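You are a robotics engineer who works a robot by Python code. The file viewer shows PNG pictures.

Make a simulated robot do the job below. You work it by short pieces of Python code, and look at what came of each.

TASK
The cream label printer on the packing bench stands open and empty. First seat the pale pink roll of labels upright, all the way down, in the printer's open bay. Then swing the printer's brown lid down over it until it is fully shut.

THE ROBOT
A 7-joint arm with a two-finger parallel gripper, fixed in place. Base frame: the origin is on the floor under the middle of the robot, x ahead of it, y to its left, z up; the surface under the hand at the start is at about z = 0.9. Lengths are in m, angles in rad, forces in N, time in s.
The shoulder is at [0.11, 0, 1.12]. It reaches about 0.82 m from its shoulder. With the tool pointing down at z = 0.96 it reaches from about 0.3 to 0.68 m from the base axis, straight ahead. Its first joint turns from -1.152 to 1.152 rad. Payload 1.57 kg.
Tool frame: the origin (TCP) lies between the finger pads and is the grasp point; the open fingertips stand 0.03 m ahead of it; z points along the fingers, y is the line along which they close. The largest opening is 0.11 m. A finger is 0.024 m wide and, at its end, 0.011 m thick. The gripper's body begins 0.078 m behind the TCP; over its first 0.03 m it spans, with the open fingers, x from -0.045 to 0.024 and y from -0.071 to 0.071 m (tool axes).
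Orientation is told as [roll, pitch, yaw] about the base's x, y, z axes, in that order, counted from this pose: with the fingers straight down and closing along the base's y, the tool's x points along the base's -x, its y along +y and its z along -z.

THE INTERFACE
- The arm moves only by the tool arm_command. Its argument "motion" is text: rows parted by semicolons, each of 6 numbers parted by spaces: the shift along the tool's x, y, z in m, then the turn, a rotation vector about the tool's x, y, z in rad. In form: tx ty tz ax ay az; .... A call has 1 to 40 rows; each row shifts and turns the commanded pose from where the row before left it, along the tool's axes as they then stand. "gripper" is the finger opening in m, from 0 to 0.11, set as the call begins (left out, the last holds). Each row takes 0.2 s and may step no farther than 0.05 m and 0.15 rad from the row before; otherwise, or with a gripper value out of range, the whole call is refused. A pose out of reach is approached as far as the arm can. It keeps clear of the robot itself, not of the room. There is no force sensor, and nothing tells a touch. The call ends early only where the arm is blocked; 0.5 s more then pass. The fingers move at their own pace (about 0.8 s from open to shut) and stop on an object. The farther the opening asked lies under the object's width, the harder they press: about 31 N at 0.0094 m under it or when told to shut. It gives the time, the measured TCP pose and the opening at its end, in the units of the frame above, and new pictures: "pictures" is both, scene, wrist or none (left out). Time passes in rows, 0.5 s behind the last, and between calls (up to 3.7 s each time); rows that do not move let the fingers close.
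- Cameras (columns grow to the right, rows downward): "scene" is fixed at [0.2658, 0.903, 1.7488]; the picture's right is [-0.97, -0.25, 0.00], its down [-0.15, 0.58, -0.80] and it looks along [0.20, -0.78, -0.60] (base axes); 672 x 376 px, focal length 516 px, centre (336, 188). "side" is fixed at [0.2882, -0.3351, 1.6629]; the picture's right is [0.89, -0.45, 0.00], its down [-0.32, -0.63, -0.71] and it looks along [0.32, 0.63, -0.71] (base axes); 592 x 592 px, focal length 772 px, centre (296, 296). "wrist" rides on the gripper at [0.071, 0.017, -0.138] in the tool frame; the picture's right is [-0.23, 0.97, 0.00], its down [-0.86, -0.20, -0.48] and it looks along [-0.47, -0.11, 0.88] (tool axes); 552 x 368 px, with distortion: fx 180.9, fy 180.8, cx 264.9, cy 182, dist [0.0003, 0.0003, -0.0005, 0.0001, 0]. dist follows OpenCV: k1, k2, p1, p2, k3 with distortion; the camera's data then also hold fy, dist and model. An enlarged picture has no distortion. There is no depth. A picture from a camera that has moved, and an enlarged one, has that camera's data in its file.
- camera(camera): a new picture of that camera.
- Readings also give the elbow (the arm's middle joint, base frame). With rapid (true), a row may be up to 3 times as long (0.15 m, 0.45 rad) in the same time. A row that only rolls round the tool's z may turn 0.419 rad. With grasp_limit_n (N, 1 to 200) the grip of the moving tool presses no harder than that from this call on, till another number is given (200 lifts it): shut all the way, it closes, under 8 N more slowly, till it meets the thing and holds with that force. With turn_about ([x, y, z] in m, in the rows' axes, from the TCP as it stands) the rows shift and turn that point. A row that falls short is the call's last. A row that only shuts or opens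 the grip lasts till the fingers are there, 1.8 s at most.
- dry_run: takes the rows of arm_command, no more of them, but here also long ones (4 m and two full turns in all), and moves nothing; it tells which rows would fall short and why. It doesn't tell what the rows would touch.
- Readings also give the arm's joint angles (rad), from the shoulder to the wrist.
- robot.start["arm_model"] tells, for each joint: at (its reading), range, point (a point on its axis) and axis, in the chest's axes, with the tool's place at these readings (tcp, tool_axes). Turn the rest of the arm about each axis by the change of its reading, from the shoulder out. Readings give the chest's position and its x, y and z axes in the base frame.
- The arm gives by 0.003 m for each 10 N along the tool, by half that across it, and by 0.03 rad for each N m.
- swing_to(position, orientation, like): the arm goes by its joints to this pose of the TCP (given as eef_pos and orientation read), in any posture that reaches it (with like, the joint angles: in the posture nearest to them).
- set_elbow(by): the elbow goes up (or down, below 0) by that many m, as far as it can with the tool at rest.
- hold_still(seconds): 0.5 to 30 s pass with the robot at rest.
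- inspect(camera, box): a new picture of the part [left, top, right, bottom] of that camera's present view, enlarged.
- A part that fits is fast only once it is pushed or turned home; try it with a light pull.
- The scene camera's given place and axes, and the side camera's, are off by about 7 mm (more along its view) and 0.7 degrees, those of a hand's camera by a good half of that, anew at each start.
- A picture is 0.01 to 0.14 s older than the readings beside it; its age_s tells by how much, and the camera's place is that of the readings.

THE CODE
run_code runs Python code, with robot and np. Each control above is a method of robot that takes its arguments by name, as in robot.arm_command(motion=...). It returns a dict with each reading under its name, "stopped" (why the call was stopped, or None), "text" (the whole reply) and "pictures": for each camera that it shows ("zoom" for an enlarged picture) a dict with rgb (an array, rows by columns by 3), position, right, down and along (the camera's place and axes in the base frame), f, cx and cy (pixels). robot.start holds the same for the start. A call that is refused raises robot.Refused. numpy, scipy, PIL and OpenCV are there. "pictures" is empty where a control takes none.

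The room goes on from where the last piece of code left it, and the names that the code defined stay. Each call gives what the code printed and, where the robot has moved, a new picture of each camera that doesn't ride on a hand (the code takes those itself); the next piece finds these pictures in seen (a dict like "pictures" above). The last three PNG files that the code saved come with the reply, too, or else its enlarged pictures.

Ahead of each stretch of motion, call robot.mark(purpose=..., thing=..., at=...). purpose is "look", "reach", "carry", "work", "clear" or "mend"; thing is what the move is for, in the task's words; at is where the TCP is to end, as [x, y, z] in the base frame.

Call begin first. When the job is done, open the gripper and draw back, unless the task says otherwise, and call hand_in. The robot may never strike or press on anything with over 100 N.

Request:
begin()

```text
The code runs in /workdir/runs/start0.
time_s: 0.0
eef_pos: [0.3643, 0.1138, 1.3026]
orientation: [0.001, -0.002, 0.001]
gripper_width: 0.1102
joint angles: [-0.565, 0.054, 0.024, 1.272, -0.002, 1.815, 0.588]
elbow: [0.149, 0.027, 1.4543]
chest position: [0.111, -0.0002, 1.1208]
chest axes: [[1.0, 0.0, 0.0], [0.0, 1.0, 0.0], [0.0, 0.0, 1.0]]
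at 0 s; pictures: scene, side
```

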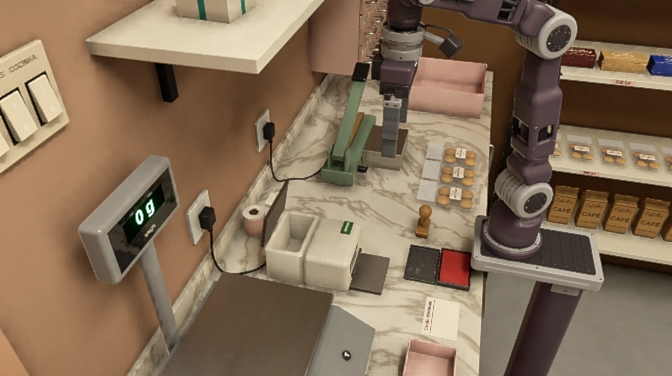

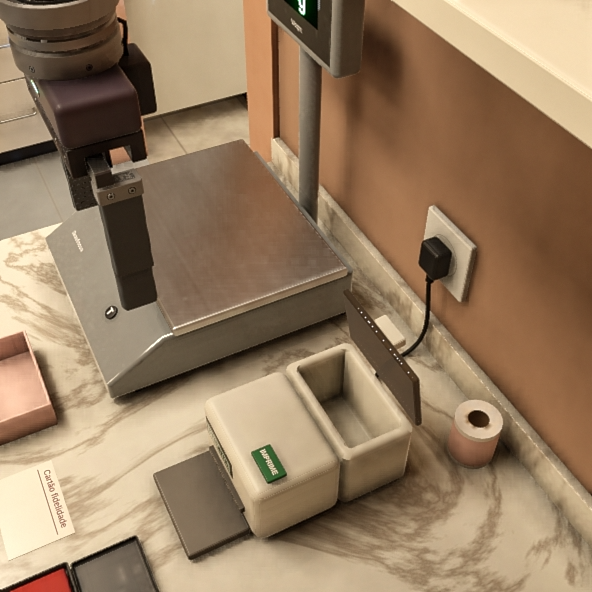

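```python
import numpy as np, json
from PIL import Image
print(robot.start.keys())
print(robot.start['arm_model'])
for k,v in robot.start['pictures'].items():
    print(k,{a:b for a,b in v.items() if a!='rgb'})
z1=robot.inspect(camera='side',box=[270,270,520,520])
Image.fromarray(z1['pictures']['zoom']['rgb']).save('z1.png')
z2=robot.inspect(camera='scene',box=[220,160,400,310])
Image.fromarray(z2['pictures']['zoom']['rgb']).save('z2.png')
w=robot.camera(camera='wrist')
Image.fromarray(w['pictures']['wrist']['rgb']).save('w.png')
for z in (z1,z2):
    print({a:b for a,b in z['pictures']['zoom'].items() if a!='rgb'}, z['pictures']['zoom']['rgb'].shape)
print({a:b for a,b in w['pictures']['wrist'].items() if a!='rgb'})
```

```text
dict_keys(['stopped', 'text', 'time_s', 'eef_pos', 'orientation', 'gripper_width', 'joint angles', 'elbow', 'chest position', 'chest axes', 'pictures', 'arm_model'])
{'at': [-0.56479, 0.05498, 0.02478, 1.27235, -0.0014, 1.81427, 0.58905], 'range': [[-1.11701, 1.11701], [-1.46608, 2.05949], [-2.56563, 2.56563], [0.03491, 2.56563], [-2.86234, 2.86234], [-2.00713, 2.00713], [-3.00197, 3.00197]], 'point': [[0.0, 0.0, -0.114], [0.0, 0.0, 0.0], [0.0047, 0.003, 0.1008], [0.038, 0.0248, 0.3344], [0.0955, 0.0632, 0.3793], [0.2549, 0.114, 0.4193], [0.2549, 0.114, 0.3553]], 'axis': [[0.0, 0.0, -1.0], [-0.5352, 0.8447, 0.0], [0.0464, 0.0294, 0.9985], [-0.5559, 0.8313, 0.0014], [0.8069, 0.5392, 0.2412], [-0.5556, 0.8315, -0.0001], [0.0, 0.0, -1.0]], 'slides': [False, False, False, False, False, False, False], 'tcp': [0.2549, 0.114, 0.1823], 'tool_axes': [[-1.0, -0.0001, 0.0], [-0.0001, 1.0, 0.0], [0.0, 0.0, -1.0]]}
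scene {'position': array([0.2658, 0.903 , 1.7488]), 'right': array([-0.9682, -0.2501,  0.    ]), 'down': array([-0.149 ,  0.5771, -0.803 ]), 'along': array([ 0.2008, -0.7775, -0.596 ]), 'f': 516.5, 'cx': 336.0, 'cy': 188.0, 'age_s': 0.106}
wrist {'position': array([0.2936, 0.1317, 1.4414]), 'right': array([ 2.269e-01,  9.740e-01, -1.000e-04]), 'down': array([ 0.855 , -0.199 ,  0.4789]), 'along': array([ 0.4664, -0.1088, -0.8779]), 'f': 180.9, 'cx': 264.9, 'cy': 182.0, 'fy': 180.8, 'dist': array([ 0.0003,  0.0003, -0.0005,  0.0001,  0.    ]), 'model': 'radial', 'age_s': 0.034}
side {'position': array([ 0.2882, -0.3351,  1.6629]), 'right': array([ 0.8911, -0.4538,  0.    ]), 'down': array([-0.3215, -0.6314, -0.7056]), 'along': array([ 0.3202,  0.6288, -0.7086]), 'f': 772.3, 'cx': 296.0, 'cy': 296.0, 'age_s': 0.101}
{'position': array([ 0.2882, -0.3351,  1.6629]), 'right': array([ 0.8911, -0.4538,  0.    ]), 'down': array([-0.3215, -0.6314, -0.7056]), 'along': array([ 0.3202,  0.6288, -0.7086]), 'f': 1828.9, 'cx': 61.6, 'cy': 61.6, 'age_s': 0.101} (592, 592, 3)
{'position': array([0.2658, 0.903 , 1.7488]), 'right': array([-0.9682, -0.2501,  0.    ]), 'down': array([-0.149 ,  0.5771, -0.803 ]), 'along': array([ 0.2008, -0.7775, -0.596 ]), 'f': 1294.8, 'cx': 401.2, 'cy': 70.2, 'age_s': 0.106} (376, 672, 3)
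{'position': array([0.2936, 0.1317, 1.4414]), 'right': array([ 2.269e-01,  9.740e-01, -1.000e-04]), 'down': array([ 0.855 , -0.199 ,  0.4789]), 'along': array([ 0.4664, -0.1088, -0.8779]), 'f': 180.9, 'cx': 264.9, 'cy': 182.0, 'fy': 180.8, 'dist': array([ 0.0003,  0.0003, -0.0005,  0.0001,  0.    ]), 'model': 'radial', 'age_s': 0.034}
at 0 s; pictures: z1.png, z2.png, w.png
```

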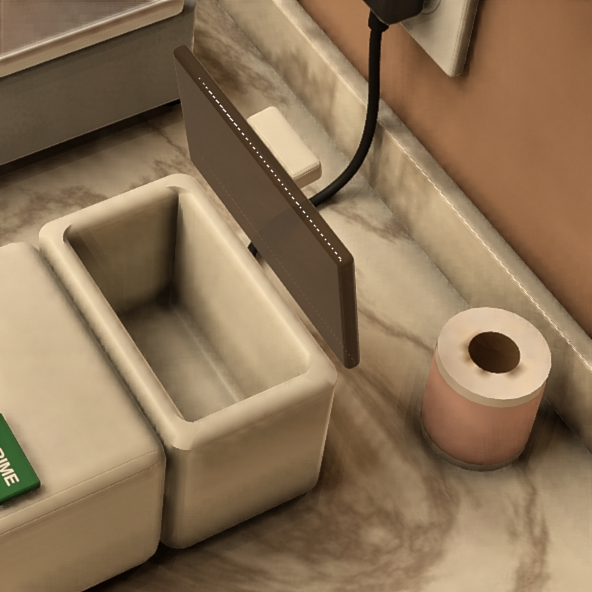

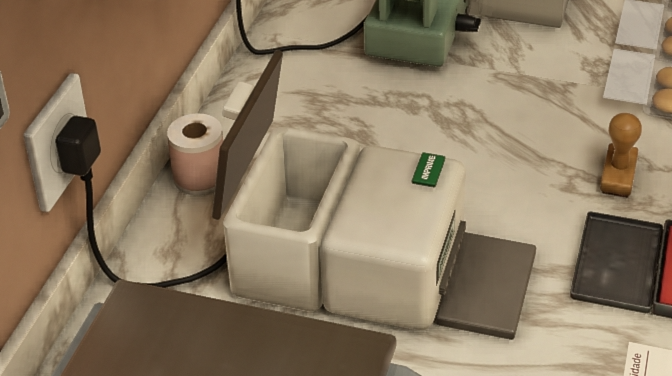

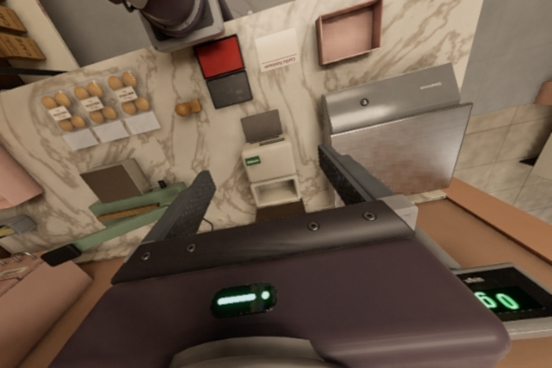

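```python
Z={}
def zoom(name,cam,box):
    z=robot.inspect(camera=cam,box=box)['pictures']['zoom']
    Z[name]=z
    Image.fromarray(z['rgb']).save(name+'.png')
    return z
Z['z1']=z1['pictures']['zoom'];Z['z2']=z2['pictures']['zoom'];Z['w0']=w['pictures']['wrist']
zoom('s_roll','side',[425,380,525,480])
zoom('c_roll','scene',[225,170,337,233])
zoom('c_bay','scene',[240,200,380,290])
for k,v in Z.items(): print(k,v['rgb'].shape,v['f'],v['cx'],v['cy'])
```

```text
z1 (592, 592, 3) 1828.9 61.6 61.6
z2 (376, 672, 3) 1294.8 401.2 70.2
w0 (368, 552, 3) 180.9 264.9 182.0
s_roll (592, 592, 3) 4572.2 -763.7 -497.3
c_roll (376, 672, 3) 3082.8 664.3 107.4
c_bay (376, 672, 3) 2157.9 444.6 -50.1
at 0 s; pictures: s_roll.png, c_roll.png, c_bay.png
```

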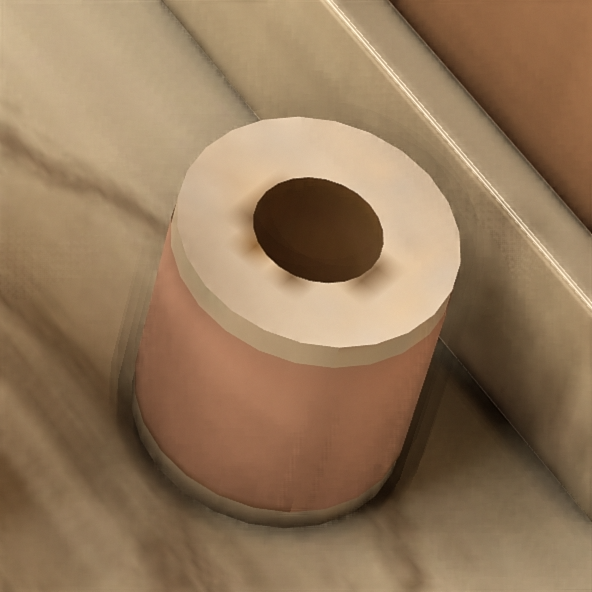

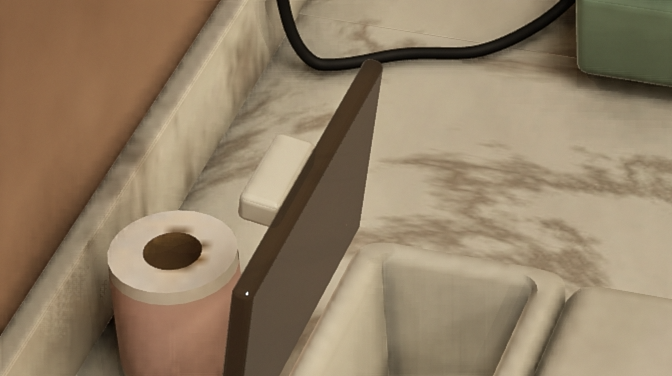

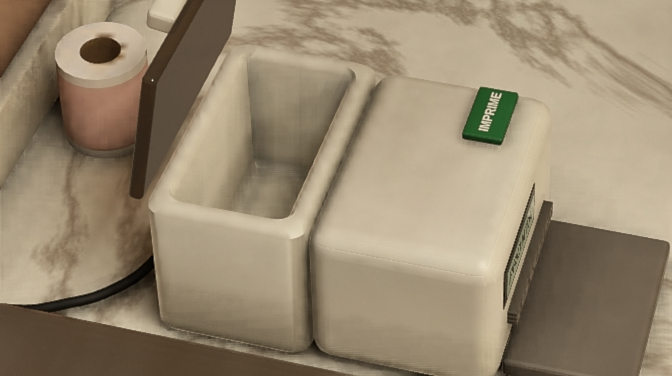

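```python
zoom('s_bay','side',[275,335,425,485])
zoom('s_lid','side',[310,280,460,430])
def ray(c,u,v):
    d=c['along']+c['right']*(u-c['cx'])/c['f']+c['down']*(v-c['cy'])/c.get('fy',c['f'])
    return np.array(c['position']),d/np.linalg.norm(d)
def tri(*obs):
    A=np.zeros((3,3));b=np.zeros(3);rs=[]
    for n,u,v in obs:
        p,d=ray(Z[n],u,v);M=np.eye(3)-np.outer(d,d);A+=M;b+=M@p;rs.append((p,M))
    x=np.linalg.solve(A,b)
    return x.round(4),[round(float(np.linalg.norm(M@(x-p))),4) for p,M in rs]
def onz(n,u,v,z):
    p,d=ray(Z[n],u,v);return (p+d*(z-p[2])/d[2]).round(4)
def proj(c,X):
    if isinstance(c,str): c=Z[c]
    q=np.array(X)-c['position'];zz=q@c['along']
    return np.array([c['cx']+c['f']*(q@c['right'])/zz,c['cy']+c.get('fy',c['f'])*(q@c['down'])/zz])
print('roll top',tri(('s_roll',318,230),('c_roll',172.5,250.5)))
print('lid corner -y',tri(('z1',347,260),('c_roll',372,64)))
print('lid corner +y',tri(('z1',181,50),('c_roll',243,291)))
print('lid bottom -y',tri(('z1',353,364),('c_roll',355,227)))
print('button',tri(('side',0,0)) if 0 else '')
```

```text
roll top (array([0.6967, 0.0231, 0.9647]), [0.0003, 0.0003])
lid corner -y (array([0.6039, 0.0293, 1.0784]), [0.0002, 0.0002])
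lid corner +y (array([0.6035, 0.1651, 1.0788]), [0.0002, 0.0002])
lid bottom -y (array([0.6165, 0.0288, 0.9982]), [0.001, 0.001])
button
at 0 s; pictures: s_bay.png, s_lid.png
```

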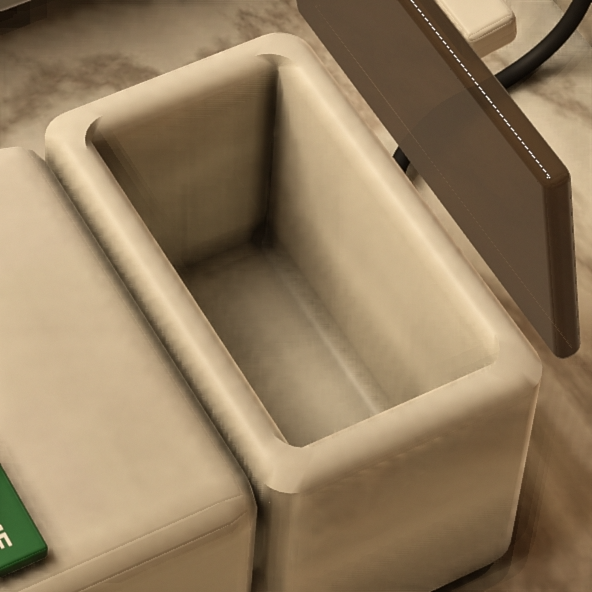

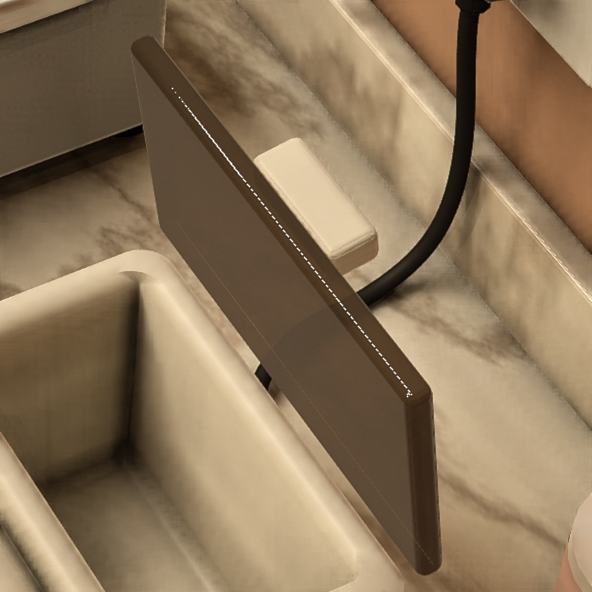

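```python
for nm,a,b in [('+x+y',(277,58),(168,195)),('-x+y',(88,135),(288,219)),('-x-y',(295,448),(357,72)),('+x-y',(497,358),(247,57))]:
    print(nm,tri(('s_bay',*a),('c_bay',*b)))
print('tab +x+y',tri(('s_lid',299,139),('c_roll',241,197)))
print('tab +x-y',tri(('s_lid',377,231),('c_roll',281,136)))
print('lid bottom +y',tri(('s_lid',162,225),('c_bay',143,196)))
print('floor -y+x corner', onz('c_bay',254,163,0.91),onz('c_bay',254,163,0.92),onz('c_bay',254,163,0.93))
print('floor +y+x corner', onz('s_bay',265,238,0.91),onz('s_bay',265,238,0.92),onz('s_bay',265,238,0.93))
for u,v in [(178,200),(461,255),(300,117),(335,347)]:
    print(onz('s_roll',u,v,0.9647))
print('rollbottom',onz('s_roll',290,526,0.9),onz('s_roll',290,526,0.905))
Z['side']=robot.start['pictures']['side'];Z['scene']=robot.start['pictures']['scene']
print('tray corner',tri(('side',192,560),('z2',535,246)),tri(('side',153,474),('z2',514,336)))
print('card',tri(('side',74,532),('scene',426,296)))
zoom('c_shelf','scene',[60,0,400,190])
zoom('s_all','side',[280,0,592,312])
```

```text
+x+y (array([0.6028, 0.1564, 0.9936]), [0.0013, 0.0013])
-x+y (array([0.5401, 0.1562, 0.9924]), [0.0001, 0.0001])
-x-y (array([0.5392, 0.0378, 0.9936]), [0.0006, 0.0006])
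+x-y (array([0.6019, 0.0388, 0.992 ]), [0.0004, 0.0004])
tab +x+y (array([0.6228, 0.1161, 1.078 ]), [0.0002, 0.0002])
tab +x-y (array([0.6224, 0.0788, 1.0782]), [0.0011, 0.0011])
lid bottom +y (array([0.6139, 0.1654, 0.9995]), [0.0003, 0.0003])
floor -y+x corner [0.6032 0.0355 0.91  ] [0.5991 0.0458 0.92  ] [0.5951 0.0562 0.93  ]
floor +y+x corner [0.601  0.1552 0.91  ] [0.5969 0.1487 0.92  ] [0.5927 0.1422 0.93  ]
[0.6772 0.0405 0.9647]
[0.7166 0.0064 0.9647]
[0.7091 0.0459 0.9647]
[6.835e-01 4.000e-04 9.647e-01]
rollbottom [0.6876 0.002  0.9   ] [ 6.849e-01 -2.000e-04  9.050e-01]
tray corner (array([0.3607, 0.0407, 0.9101]), [0.0009, 0.0009]) (array([0.3592, 0.1541, 0.9118]), [0.0011, 0.0011])
card (array([0.2635, 0.1293, 0.9051]), [0.0033, 0.0033])
at 0 s; pictures: c_shelf.png, s_all.png
```

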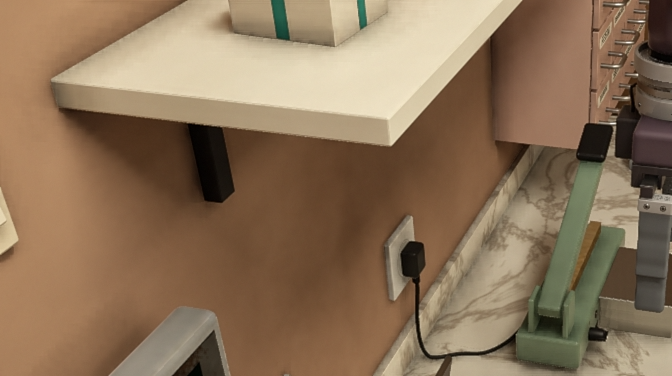

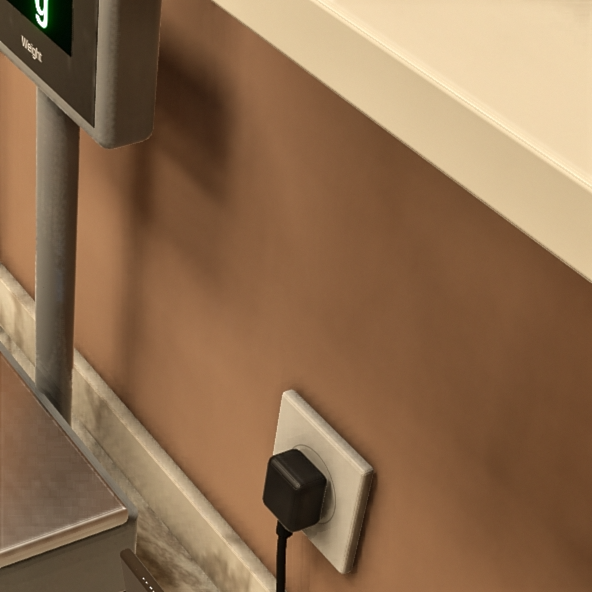

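```python
zoom('c_hand','scene',[270,0,550,175])
zoom('s_hand','side',[0,0,320,320])
zoom('s_fing','side',[40,150,210,320])
# shelf edge: scene corner ray vs side edge line
p,d=ray(Z['c_shelf'],389,146)
p1,d1=ray(Z['s_all'],212,0);_,d2=ray(Z['s_all'],592,283)
n=np.cross(d1,d2);t=((p1-p)@n)/(d@n);X=p+d*t;print('shelf lower front corner',X)
print('shelf wall end',onz('c_shelf',57,108,X[2]))
print('socket',tri(('s_all',290,391),('z2',27,137)),tri(('s_all',374,467),('z2',76,75)))
print('backsplash foot',onz('s_roll',258,118,0.903),onz('s_roll',592,520,0.903),onz('s_roll',160,0,0.903))
print('display',tri(('side',336,76),('scene',103,283)))
```

```text
shelf lower front corner [0.4819987  0.41267354 1.51200567]
shelf wall end [0.6938 0.4114 1.512 ]
socket (array([0.746 , 0.2188, 1.1041]), [0.0015, 0.0015]) (array([0.7456, 0.1361, 1.1062]), [0.0033, 0.0033])
backsplash foot [0.7384 0.0833 0.903 ] [ 0.7385 -0.0245  0.903 ] [0.7384 0.1182 0.903 ]
display (array([0.7518, 0.4565, 1.1526]), [0.0024, 0.0024])
at 0 s; pictures: c_hand.png, s_hand.png, s_fing.png
```

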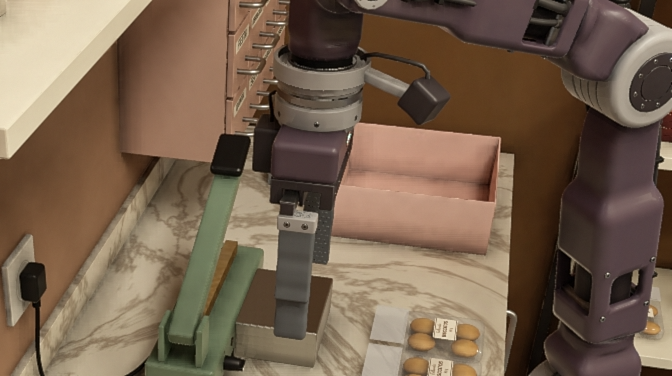

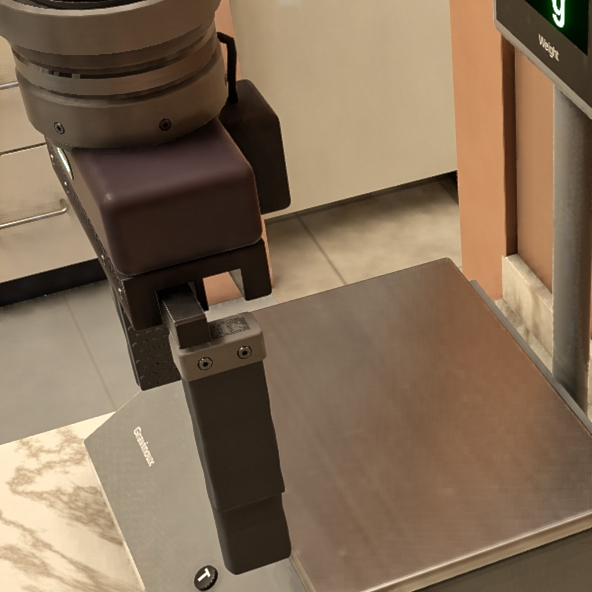

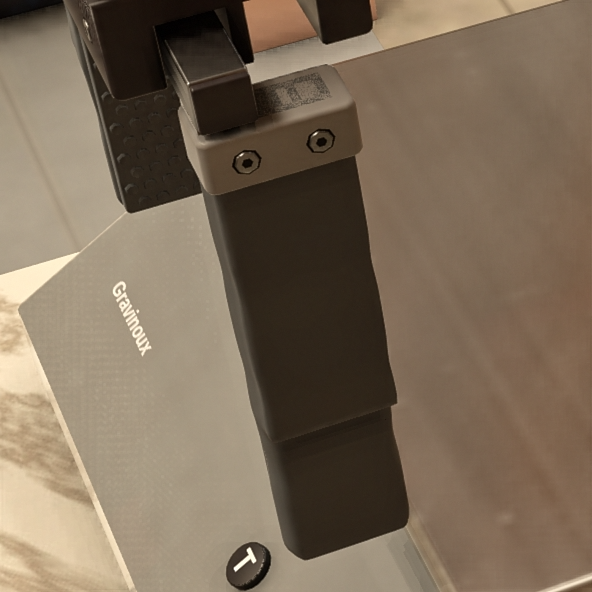

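```python
from PIL import ImageDraw
from scipy.spatial.transform import Rotation as Ro
def onax(n,u,v,ax,val):
    p,d=ray(Z[n],u,v);return (p+d*(val-p[ax])/d[ax]).round(4)
X=onax('c_shelf',57,108,0,0.755);print(X,onz('c_shelf',389,146,X[2]),onz('s_all',212,0,X[2]),onz('s_all',592,283,X[2]))
R0=np.diag([-1.,1,-1])
def Rof(o): return Ro.from_euler('xyz',o).as_matrix()@R0
P=np.array(robot.start['eef_pos']);R=Rof(robot.start['orientation'])
print(P,robot.start['orientation'],robot.start['gripper_width'])
def box(lo,hi):
    c=np.array([[x,y,z] for x in (lo[0],hi[0]) for y in (lo[1],hi[1]) for z in (lo[2],hi[2])])
    e=[(i,j) for i in range(8) for j in range(i+1,8) if bin(i^j).count('1')==1]
    return [(c[i],c[j]) for i,j in e]
def draw(c,segs,fn,sc=1,col=(0,255,0)):
    if isinstance(c,str): c=Z[c]
    im=Image.fromarray(c['rgb']);im=im.resize((im.width*sc,im.height*sc),Image.BICUBIC);dr=ImageDraw.Draw(im)
    for a,b in segs:
        dr.line([tuple(proj(c,a)*sc),tuple(proj(c,b)*sc)],fill=col)
    im.save(fn)
def handsegs(P,R,wd):
    s=box([-.012,wd/2,0],[.012,wd/2+.011,.03])+box([-.012,-wd/2-.011,0],[.012,-wd/2,.03])+box([-.045,-.071,-.108],[.024,.071,-.078])
    return [(P+R@a,P+R@b) for a,b in s]
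zoom('c_fing','scene',[330,75,460,175])
hs=handsegs(P,R,0.1102)
draw('s_hand',hs,'o1.png',2);draw('c_fing',hs,'o2.png',2);draw('w0',hs,'o3.png',2)
```

```text
[0.755  0.3412 1.4782] [0.5129 0.3427 1.4782] [0.5217 0.0082 1.4782] [ 0.5206 -0.1502  1.4782]
[0.3643 0.1138 1.3026] [0.001, -0.002, 0.001] 0.1102
at 0 s; pictures: o1.png, o2.png, o3.png
```

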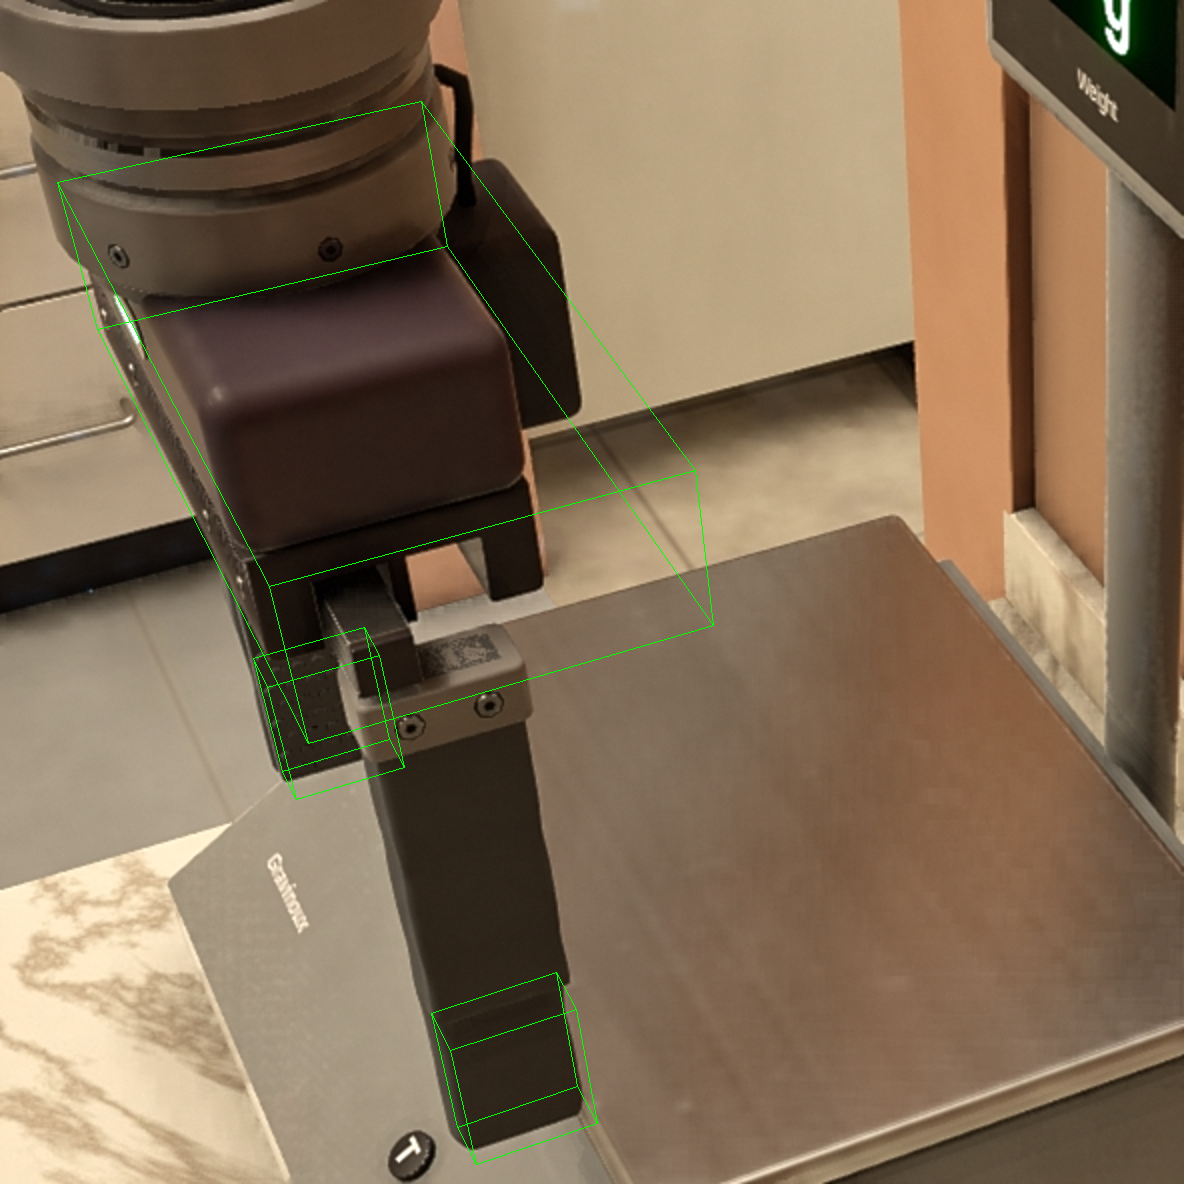

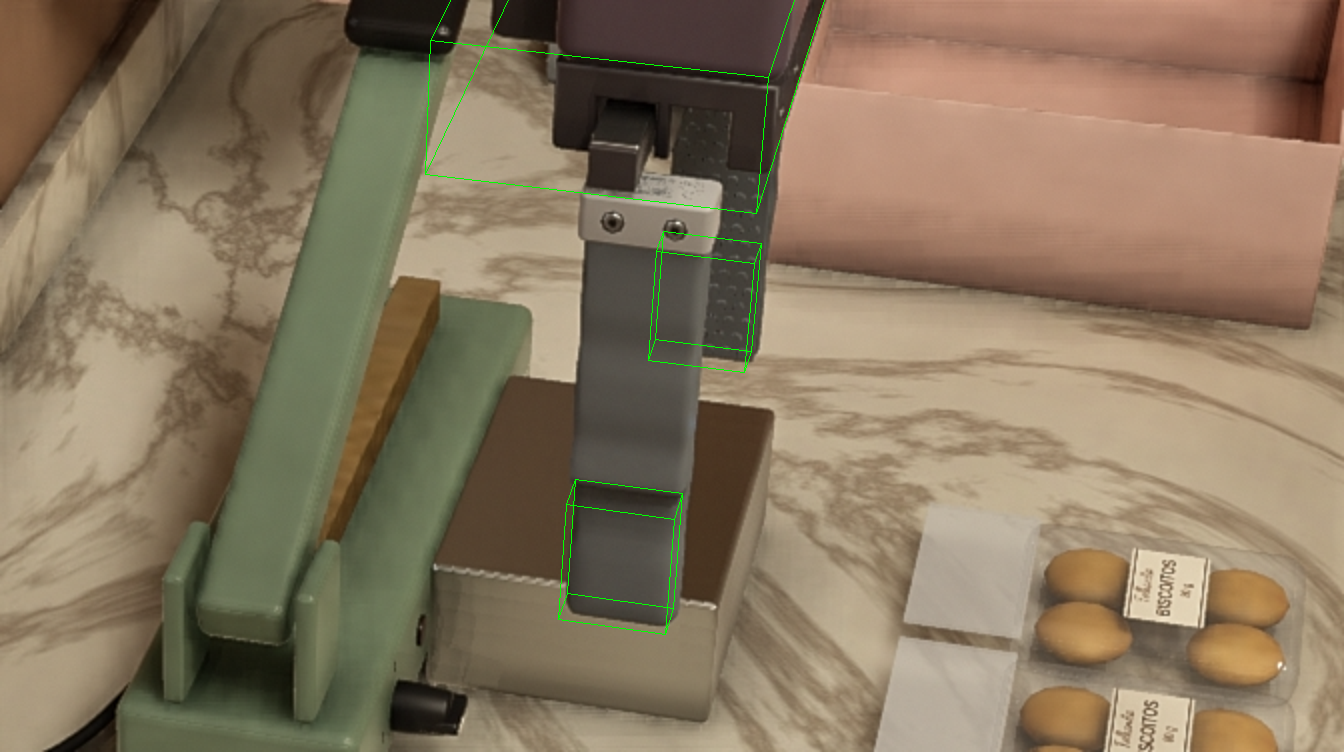

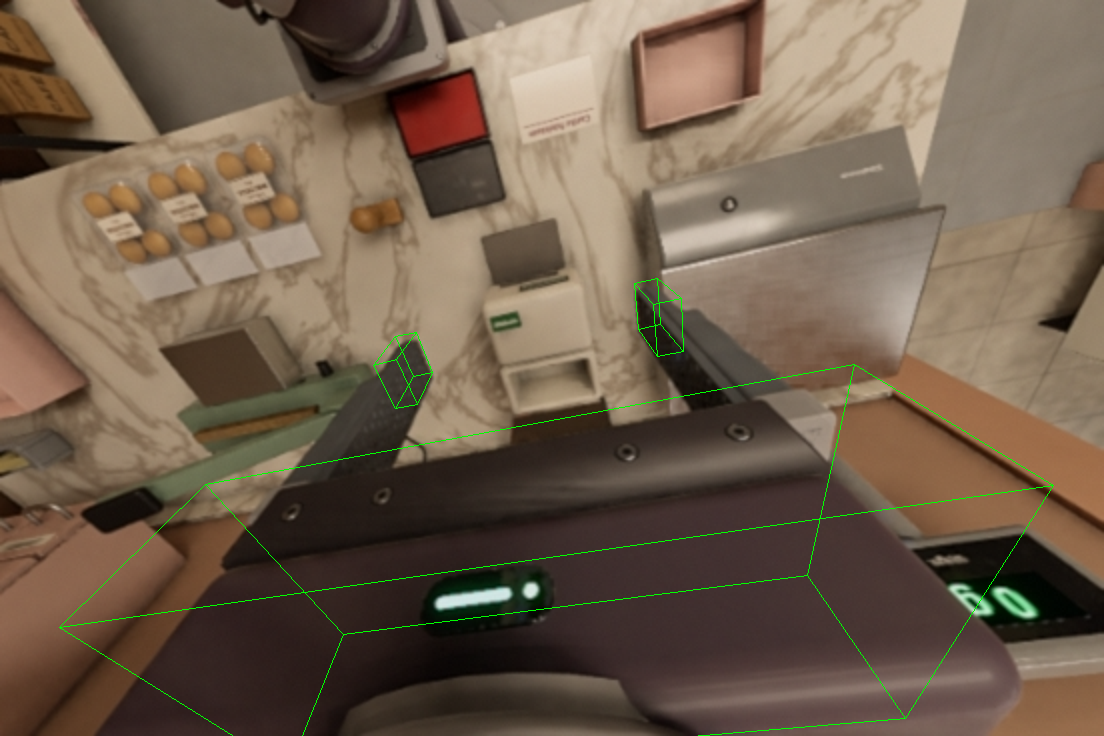

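```python
print('backsplash top front',onax('s_roll',325,0,0,0.739),onax('s_roll',592,305,0,0.739))
zb=onax('s_roll',325,0,0,0.739)[2]
print('wall',onz('s_roll',392,0,zb),onz('s_roll',592,232,zb))
zoom('c_hand2','scene',[355,5,485,105])
def cyl(r,z0,z1,n=16):
    s=[]
    for z in (z0,z1):
        pts=[np.array([r*np.cos(a),r*np.sin(a),z]) for a in np.linspace(0,2*np.pi,n+1)]
        s+=list(zip(pts[:-1],pts[1:]))
    return s
def boxes(wd):
    h=wd/2
    return [([-.012,h,0],[.012,h+.011,.03]),([-.012,-h-.011,0],[.012,-h,.03]),
            ([-.014,h,-.085],[.014,h+.016,0]),([-.014,-h-.016,-.085],[.014,-h,0]),
            ([-.023,-.055,-.138],[.023,.055,-.078]),([-.045,-.025,-.14],[-.022,.025,-.09]),
            ([.062,0,-.178],[.102,.04,-.132]),([.03,0,-.185],[.07,.025,-.155])]
def handsegs(P,R,wd):
    s=sum([box(*b) for b in boxes(wd)],[])+cyl(.042,-.135,-.185)
    return [(P+R@a,P+R@b) for a,b in s]
hs=handsegs(P,R,0.1102)
draw('s_hand',hs,'o1.png',2);draw('c_hand2',hs,'o2.png',2)
```

```text
backsplash top front [0.739  0.0746 0.9512] [ 0.739  -0.0077  0.9522]
wall [0.7508 0.0686 0.9512] [0.7503 0.006  0.9512]
at 0 s; pictures: c_hand2.png, o1.png, o2.png
```

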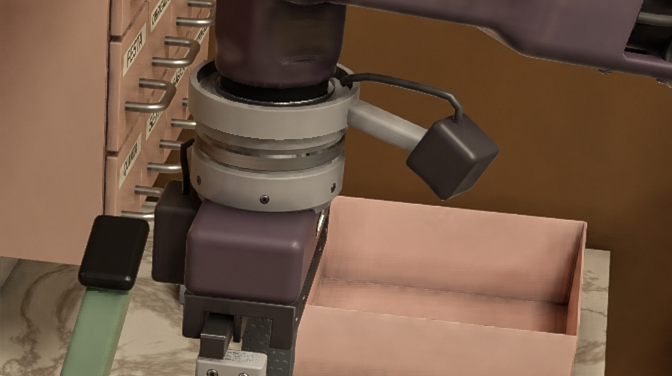

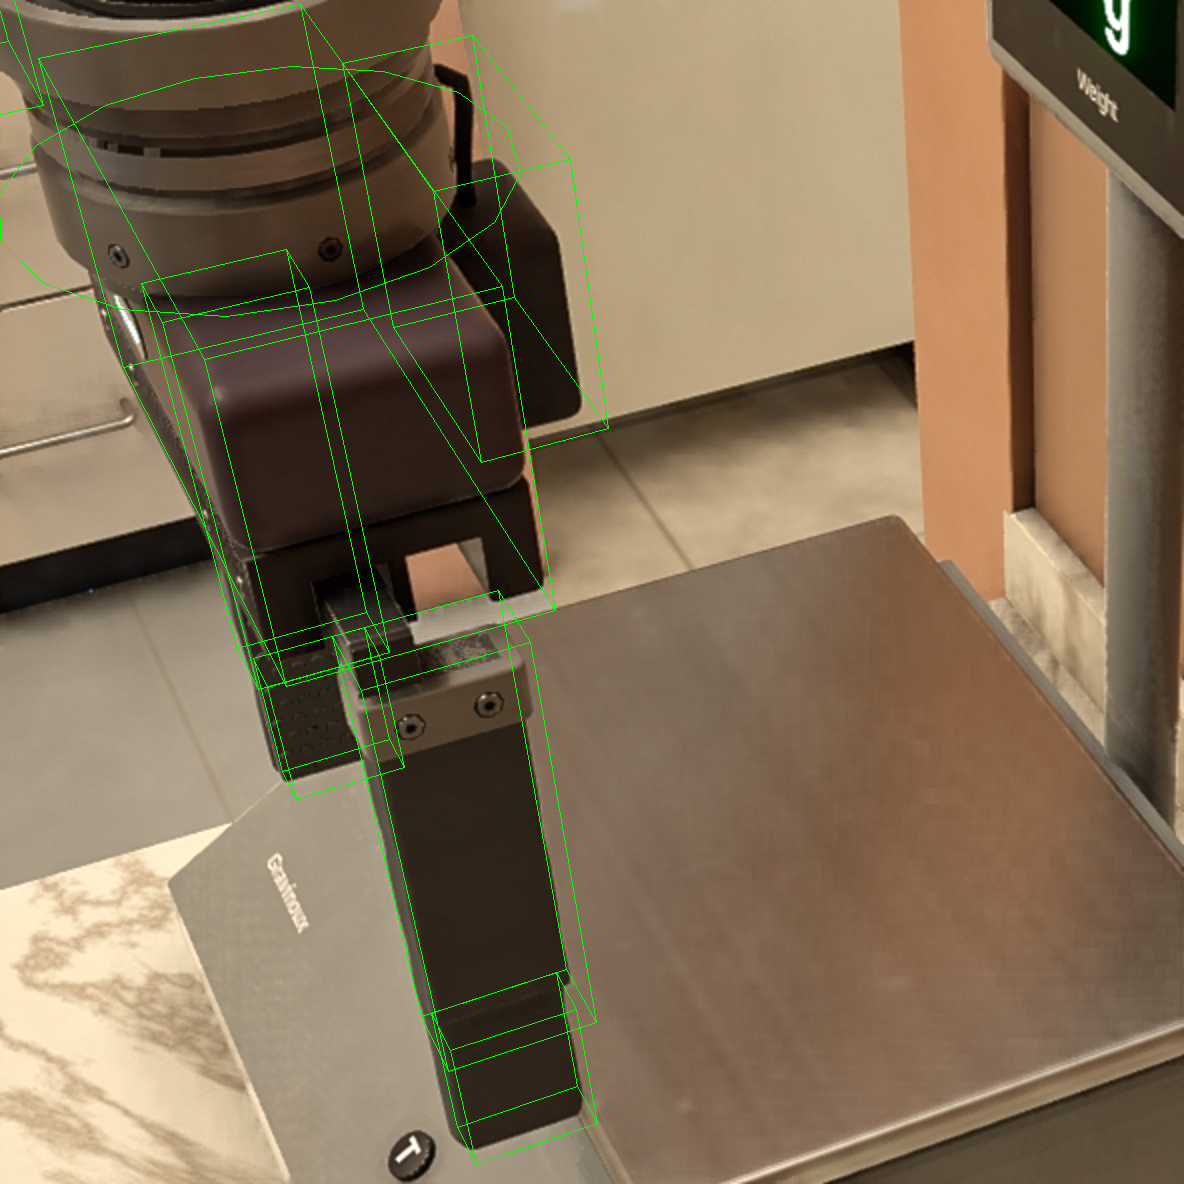

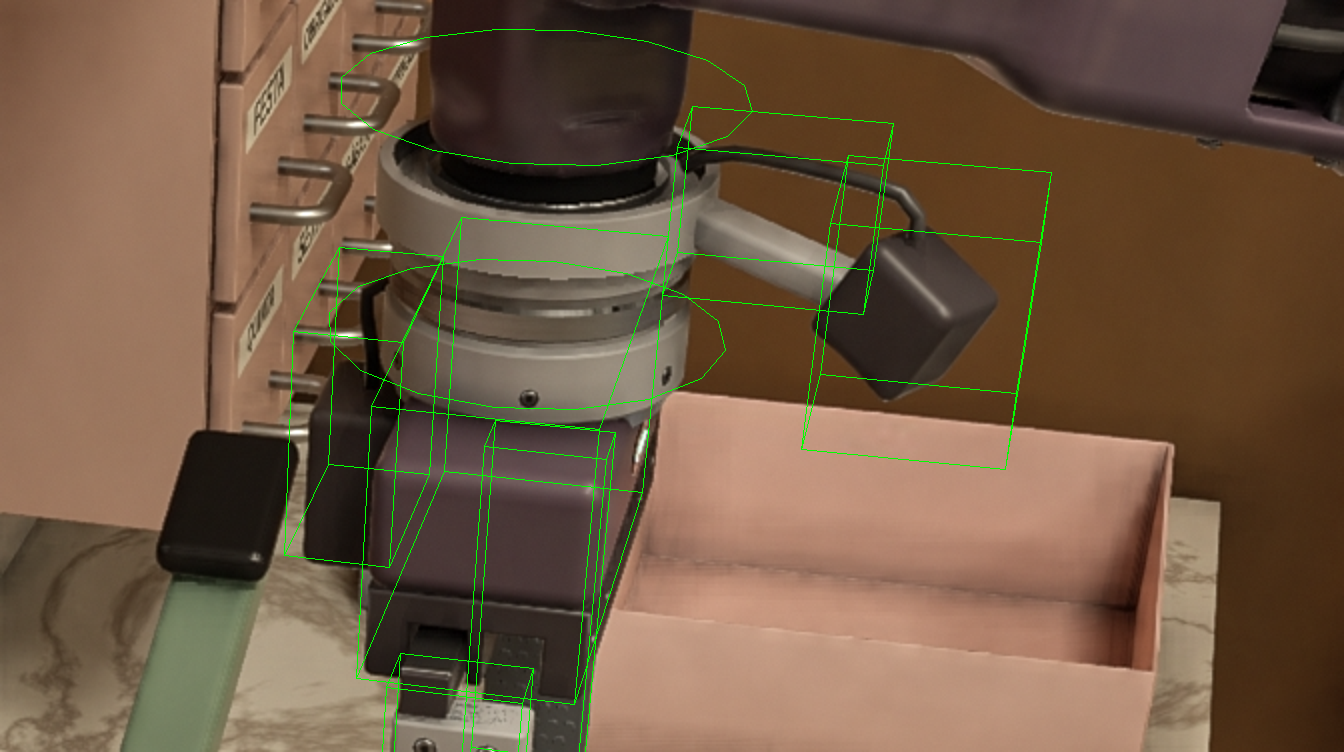

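```python
def boxes(wd):
    h=wd/2
    return [([-.012,h,0],[.012,h+.011,.03]),([-.012,-h-.011,0],[.012,-h,.03]),
            ([-.0135,h,-.08],[.0135,h+.016,0]),([-.0135,-h-.016,-.08],[.0135,-h,0]),
            ([-.023,-.053,-.135],[.023,.053,-.078]),([-.045,-.022,-.135],[-.022,.022,-.09]),
            ([.06,0.0,-.17],[.098,.038,-.13]),([.03,0.0,-.175],[.07,.022,-.148])]
def surf(lo,hi,d=.004):
    ax=[np.linspace(lo[i],hi[i],max(2,int(np.ceil((hi[i]-lo[i])/d))+1)) for i in range(3)]
    g=np.stack(np.meshgrid(*ax,indexing='ij'),-1)
    m=np.ones(g.shape[:3],bool);m[1:-1,1:-1,1:-1]=False
    return g[m]
_hc={}
def handpts(wd):
    k=round(wd,4)
    if k not in _hc:
        pts=[surf(*b) for b in boxes(wd)]
        a=np.linspace(0,2*np.pi,48,endpoint=False)
        for z in np.arange(-.13,-.26,-.005):
            pts.append(np.c_[.038*np.cos(a),.038*np.sin(a),np.full(48,z)])
        _hc[k]=np.vstack(pts)
    return _hc[k]
def sdbox(p,lo,hi):
    lo=np.array(lo);hi=np.array(hi);q=np.abs(p-(lo+hi)/2)-(hi-lo)/2
    return np.linalg.norm(np.maximum(q,0),axis=1)+np.minimum(q.max(1),0)
H=np.array([0.6155,0.097,0.997])
def lidloc(p,ang):
    u=np.array([-np.cos(ang),0,np.sin(ang)]);n=np.array([np.sin(ang),0,np.cos(ang)])
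    q=p-H;return np.c_[q@u,q[:,1],q@n]
def clear(pts,ang=np.radians(81.7)):
    l=lidloc(pts,ang);o={}
    o['lid']=min(sdbox(l,[0,-.07,-.004],[.084,.07,.004]).min(),sdbox(l,[.07,-.02,0],[.083,.02,.02]).min())
    o['splash']=sdbox(pts,[.7384,-1,.8],[.76,1,.952]).min()
    o['wall']=(0.7505-pts[:,0]).min()
    o['plug']=min(sdbox(pts,[.70,.155,1.04],[.76,.2,1.09]).min(),sdbox(pts,[.74,.13,1.02],[.76,.225,1.11]).min())
    o['bay']=min(sdbox(pts,lo,hi).min() for lo,hi in [([.41,.028,.9],[.541,.166,.995]),([.601,.028,.9],[.612,.166,.994]),([.53,.028,.9],[.612,.039,.994]),([.53,.155,.9],[.612,.166,.994])])
    return {k:round(float(v),4) for k,v in o.items()}
def Rty(th,ps): return Rof([0,-np.radians(th),np.radians(ps)])
print(Rty(15,30)[:,2])
roll=np.array([0.6967,0.0231,0.9647])
for th in (8,12,15,18,22):
    for ps in (0,10,20,25,30,35,40,50):
        Rg=Rty(th,ps);Pg=roll+[0,0,-.018]-Rg[:,2]*0.012
        print(th,ps,Pg.round(3),clear(handpts(.068)@Rg.T+Pg))
    Rg=Rty(th,0);Pg=np.array([.570,.097,.972-.018])-Rg[:,2]*.012
    print('  place',clear(handpts(.068)@Rg.T+Pg), clear(handpts(.068)@Rg.T+Pg+[0,0,.015]))
```

```text
[ 0.22414387  0.12940952 -0.96592583]
8 0 [0.695 0.023 0.959] {'lid': -0.0026, 'splash': 0.0273, 'wall': 0.0234, 'plug': 0.0632, 'bay': 0.0627}
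8 10 [0.695 0.023 0.959] {'lid': -0.0027, 'splash': 0.0197, 'wall': 0.0201, 'plug': 0.0678, 'bay': 0.0555}
8 20 [0.695 0.023 0.959] {'lid': -0.002, 'splash': 0.0128, 'wall': 0.0177, 'plug': 0.0745, 'bay': 0.0481}
8 25 [0.695 0.022 0.959] {'lid': 0.0032, 'splash': 0.0096, 'wall': 0.017, 'plug': 0.0783, 'bay': 0.0448}
8 30 [0.695 0.022 0.959] {'lid': 0.0107, 'splash': 0.0067, 'wall': 0.0165, 'plug': 0.0779, 'bay': 0.0418}
8 35 [0.695 0.022 0.959] {'lid': 0.0183, 'splash': 0.0041, 'wall': 0.015, 'plug': 0.0779, 'bay': 0.0392}
8 40 [0.695 0.022 0.959] {'lid': 0.021, 'splash': 0.0018, 'wall': 0.0119, 'plug': 0.0784, 'bay': 0.0368}
8 50 [0.696 0.022 0.959] {'lid': 0.0189, 'splash': -0.002, 'wall': 0.0066, 'plug': 0.0805, 'bay': 0.0332}
  place {'lid': 0.0016, 'splash': 0.154, 'wall': 0.1501, 'plug': 0.1059, 'bay': 0.008} {'lid': -0.0005, 'splash': 0.154, 'wall': 0.1501, 'plug': 0.1059, 'bay': 0.008}
12 0 [0.694 0.023 0.958] {'lid': -0.004, 'splash': 0.0262, 'wall': 0.031, 'plug': 0.0668, 'bay': 0.0564}
12 10 [0.694 0.023 0.958] {'lid': -0.0038, 'splash': 0.0186, 'wall': 0.0275, 'plug': 0.0728, 'bay': 0.0501}
12 20 [0.694 0.022 0.958] {'lid': -0.0005, 'splash': 0.0118, 'wall': 0.0239, 'plug': 0.0804, 'bay': 0.0443}
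12 25 [0.694 0.022 0.958] {'lid': 0.0067, 'splash': 0.0087, 'wall': 0.0208, 'plug': 0.0837, 'bay': 0.0412}
12 30 [0.695 0.022 0.958] {'lid': 0.0151, 'splash': 0.0058, 'wall': 0.0179, 'plug': 0.0839, 'bay': 0.0384}
12 35 [0.695 0.022 0.958] {'lid': 0.0162, 'splash': 0.0032, 'wall': 0.0153, 'plug': 0.0844, 'bay': 0.036}
12 40 [0.695 0.021 0.958] {'lid': 0.0153, 'splash': 0.0009, 'wall': 0.013, 'plug': 0.0853, 'bay': 0.0338}
12 50 [0.695 0.021 0.958] {'lid': 0.0148, 'splash': -0.0027, 'wall': 0.0086, 'plug': 0.088, 'bay': 0.0308}
  place {'lid': 0.0089, 'splash': 0.1529, 'wall': 0.1577, 'plug': 0.1131, 'bay': 0.0066} {'lid': 0.0067, 'splash': 0.1529, 'wall': 0.1577, 'plug': 0.1131, 'bay': 0.008}
15 0 [0.694 0.023 0.958] {'lid': -0.0009, 'splash': 0.0255, 'wall': 0.0367, 'plug': 0.0698, 'bay': 0.0517}
15 10 [0.694 0.023 0.958] {'lid': 0.0016, 'splash': 0.0179, 'wall': 0.03, 'plug': 0.0767, 'bay': 0.0456}
15 20 [0.694 0.022 0.958] {'lid': 0.0063, 'splash': 0.011, 'wall': 0.0231, 'plug': 0.0849, 'bay': 0.0412}
15 25 [0.694 0.022 0.958] {'lid': 0.0113, 'splash': 0.008, 'wall': 0.0201, 'plug': 0.088, 'bay': 0.0384}
15 30 [0.694 0.022 0.958] {'lid': 0.0109, 'splash': 0.0051, 'wall': 0.0172, 'plug': 0.0886, 'bay': 0.0357}
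15 35 [0.694 0.021 0.958] {'lid': 0.0098, 'splash': 0.0026, 'wall': 0.0147, 'plug': 0.0895, 'bay': 0.0334}
15 40 [0.694 0.021 0.958] {'lid': 0.0096, 'splash': 0.0003, 'wall': 0.0124, 'plug': 0.0907, 'bay': 0.0315}
15 50 [0.695 0.021 0.958] {'lid': 0.0126, 'splash': -0.0032, 'wall': 0.0089, 'plug': 0.0936, 'bay': 0.0289}
  place {'lid': 0.0144, 'splash': 0.1522, 'wall': 0.1634, 'plug': 0.1185, 'bay': 0.004} {'lid': 0.0124, 'splash': 0.1522, 'wall': 0.1634, 'plug': 0.1185, 'bay': 0.0078}
18 0 [0.693 0.023 0.958] {'lid': 0.0036, 'splash': 0.0247, 'wall': 0.0368, 'plug': 0.073, 'bay': 0.0469}
18 10 [0.693 0.022 0.958] {'lid': 0.0044, 'splash': 0.0172, 'wall': 0.0293, 'plug': 0.0807, 'bay': 0.041}
18 20 [0.693 0.022 0.958] {'lid': 0.0077, 'splash': 0.0104, 'wall': 0.0225, 'plug': 0.0884, 'bay': 0.037}
18 25 [0.693 0.022 0.958] {'lid': 0.0057, 'splash': 0.0073, 'wall': 0.0194, 'plug': 0.0918, 'bay': 0.0353}
18 30 [0.693 0.021 0.958] {'lid': 0.0043, 'splash': 0.0045, 'wall': 0.0166, 'plug': 0.0935, 'bay': 0.0328}
18 35 [0.694 0.021 0.958] {'lid': 0.0036, 'splash': 0.002, 'wall': 0.0141, 'plug': 0.0947, 'bay': 0.0308}
18 40 [0.694 0.021 0.958] {'lid': 0.006, 'splash': -0.0002, 'wall': 0.0119, 'plug': 0.0961, 'bay': 0.0291}
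18 50 [0.694 0.02  0.958] {'lid': 0.0117, 'splash': -0.0037, 'wall': 0.0084, 'plug': 0.0994, 'bay': 0.0268}
  place {'lid': 0.0201, 'splash': 0.1514, 'wall': 0.1635, 'plug': 0.1241, 'bay': 0.0014} {'lid': 0.0181, 'splash': 0.1515, 'wall': 0.1635, 'plug': 0.1241, 'bay': 0.0063}
22 0 [0.692 0.023 0.958] {'lid': -0.0026, 'splash': 0.0238, 'wall': 0.0359, 'plug': 0.0775, 'bay': 0.0405}
22 10 [0.692 0.022 0.958] {'lid': 0.0003, 'splash': 0.0163, 'wall': 0.0284, 'plug': 0.0853, 'bay': 0.0348}
22 20 [0.692 0.022 0.958] {'lid': -0.0015, 'splash': 0.0095, 'wall': 0.0216, 'plug': 0.0925, 'bay': 0.0313}
22 25 [0.693 0.021 0.958] {'lid': -0.0032, 'splash': 0.0065, 'wall': 0.0186, 'plug': 0.0965, 'bay': 0.0302}
22 30 [0.693 0.021 0.958] {'lid': -0.0038, 'splash': 0.0037, 'wall': 0.0158, 'plug': 0.1002, 'bay': 0.0289}
22 35 [0.693 0.021 0.958] {'lid': -0.0006, 'splash': 0.0013, 'wall': 0.0134, 'plug': 0.1018, 'bay': 0.027}
22 40 [0.693 0.02  0.958] {'lid': 0.0031, 'splash': -0.0009, 'wall': 0.0112, 'plug': 0.1035, 'bay': 0.0256}
22 50 [0.694 0.02  0.958] {'lid': 0.0117, 'splash': -0.0043, 'wall': 0.0078, 'plug': 0.1071, 'bay': 0.024}
  place {'lid': 0.0277, 'splash': 0.1505, 'wall': 0.1626, 'plug': 0.1315, 'bay': -0.0015} {'lid': 0.0259, 'splash': 0.1506, 'wall': 0.1626, 'plug': 0.1315, 'bay': 0.0038}
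at 0 s; pictures: none, as the robot has not moved
```

```python
from scipy.interpolate import CubicSpline, PchipInterpolator
def spline_path(keys,vmax=0.04,wmax=0.11,nmin=3):
    # keys: (pos, tilt deg, yaw deg); smooth curve, eased speed
    K=np.array([np.r_[k[0],k[1],k[2]] for k in keys],float)
    def dist(a,b): return np.maximum(np.linalg.norm(a[...,:3]-b[...,:3],axis=-1)/vmax,np.radians(np.linalg.norm(a[...,3:]-b[...,3:],axis=-1))/wmax)
    s=np.r_[0,np.cumsum(dist(K[1:],K[:-1]))]
    f=PchipInterpolator(s,K);ss=np.linspace(0,s[-1],400);Q=f(ss)
    L=np.r_[0,np.cumsum(dist(Q[1:],Q[:-1]))]
    n=max(nmin,int(np.ceil(L[-1]*1.3)))
    t=(np.arange(n)+.5)/n;v=np.minimum(1,np.minimum(t/.2,(1-t)/.3)+.1);u=np.cumsum(v)/v.sum()
    Q=f(np.interp(u*L[-1],L,ss))
    return [(q[:3],Rty(q[3],q[4])) for q in Q]
def rows(path,P0,Rs):
    out=[]
    for p,r in path:
        t=Rs.T@(p-P0);a=Ro.from_matrix(Rs.T@r).as_rotvec();out.append(' '.join('%.5f'%x for x in np.r_[t,a]));P0,Rs=p,r
    return '; '.join(out)
def check(path,P0,Rs,wd,extra=None,ang=np.radians(81.7)):
    m={}
    for p,r in path:
        for s in (.25,.5,.75,1):
            rr=Rs@Ro.from_rotvec(Ro.from_matrix(Rs.T@r).as_rotvec()*s).as_matrix();pp=P0+(p-P0)*s
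            pts=handpts(wd) if extra is None else np.vstack([handpts(wd),extra])
            c=clear(pts@rr.T+pp,ang)
            wr=pp-rr[:,2]*.237
            c['shelf']=round(float(sdbox(wr[None],[.51,-.6,1.47],[.76,.35,1.52])[0]-.06),3)
            for k,v in c.items():
                if k not in m or v<m[k][0]: m[k]=(v,pp.round(3).tolist())
        P0,Rs=p,r
    return m
TH,PS=13,28
Rg=Rty(TH,PS);Pg=roll+[0,0,-.014]-Rg[:,2]*0.012
Ppre=Pg+[-.006,-.004,.062]
cmdP=P.copy();cmdR=R.copy()
path1=spline_path([(P,0,0),([.45,.06,1.19],5,10),([.57,.0,1.125],10,22),([.665,.005,1.075],TH,PS),(Ppre,TH,PS)])
print(len(path1),Pg,check(path1,cmdP,cmdR,.07))
print(check([(Pg,Rg)],Ppre,Rg,.068))
print(robot.dry_run(motion=rows(path1+[(Ppre+(Pg-Ppre)*.5,Rg),(Pg,Rg),(Pg+[.008,0,0],Rg)],cmdP,cmdR))['text'])
print('sealer',onz('scene',323,182,.903),onz('scene',352,186,.903))
```

```text
16 [0.69431656 0.0218327  0.96239244] {'lid': (-0.004, [0.627, 0.002, 1.099]), 'splash': (0.0475, [0.688, 0.018, 1.024]), 'wall': (0.0243, [0.688, 0.018, 1.024]), 'plug': (0.0876, [0.688, 0.018, 1.024]), 'bay': (0.0478, [0.683, 0.013, 1.042]), 'shelf': (0.025, [0.478, 0.042, 1.171])}
{'lid': (0.0128, [0.694, 0.022, 0.962]), 'splash': (0.0067, [0.694, 0.022, 0.962]), 'wall': (0.0188, [0.694, 0.022, 0.962]), 'plug': (0.0853, [0.694, 0.022, 0.962]), 'bay': (0.0394, [0.694, 0.022, 0.962]), 'shelf': (0.17, [0.69, 0.019, 1.009])}
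every row is in reach
sealer [ 0.5929 -0.2185  0.903 ] [ 0.5103 -0.2204  0.903 ]
at 0 s; pictures: scene, side
```

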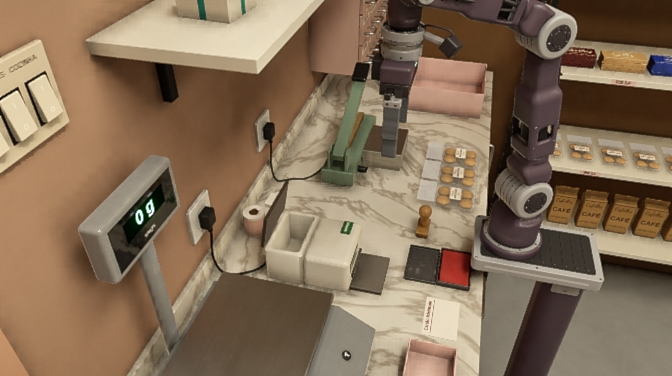

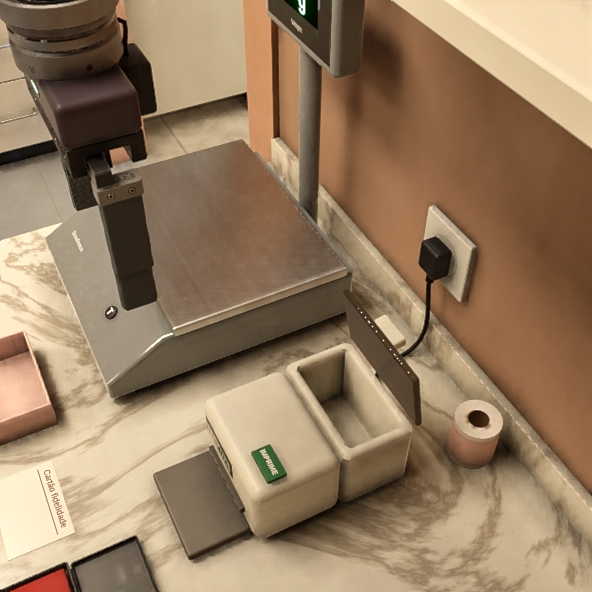

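```python
path1=spline_path([(P,0,0),([.45,.045,1.175],5,10),([.575,-.025,1.12],10,22),([.665,-.012,1.08],TH,PS),(Ppre,TH,PS)])
m=check(path1,cmdP,cmdR,.07);print(len(path1),m)
assert min(v[0] for v in m.values())>0.015
def go(path,**kw):
    global cmdP,cmdR,last
    r=robot.arm_command(motion=rows(path,cmdP,cmdR),**kw)
    cmdP,cmdR=np.array(path[-1][0],float),path[-1][1]
    last=r
    print('stopped',r['stopped'],'t',r['time_s'],'pos',r['eef_pos'],'ori',np.degrees(r['orientation']).round(2),'w',r['gripper_width'],'err',(np.array(r['eef_pos'])-cmdP).round(4),'q',r['joint angles'])
    return r
robot.mark(purpose='reach',thing='pale pink roll of labels',at=Pg.round(4).tolist())
r=go(path1,gripper=0.07,pictures='wrist')
Z['w1']=r['pictures']['wrist']
Image.fromarray(Z['w1']['rgb']).resize((1104,736),Image.BICUBIC).save('w1.png')
```

```text
17 {'lid': (0.0014, [0.606, -0.023, 1.108]), 'splash': (0.0475, [0.688, 0.018, 1.024]), 'wall': (0.0243, [0.688, 0.018, 1.024]), 'plug': (0.0876, [0.688, 0.018, 1.024]), 'bay': (0.049, [0.688, 0.018, 1.024]), 'shelf': (0.034, [0.489, 0.016, 1.154])}
Traceback (most recent call last):
  File "code10", line 4, in <module>
    assert min(v[0] for v in m.values())>0.015
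           ^^^^^^^^^^^^^^^^^^^^^^^^^^^^^^^^^^^
AssertionError
at 0 s; pictures: none, as the robot has not moved
```

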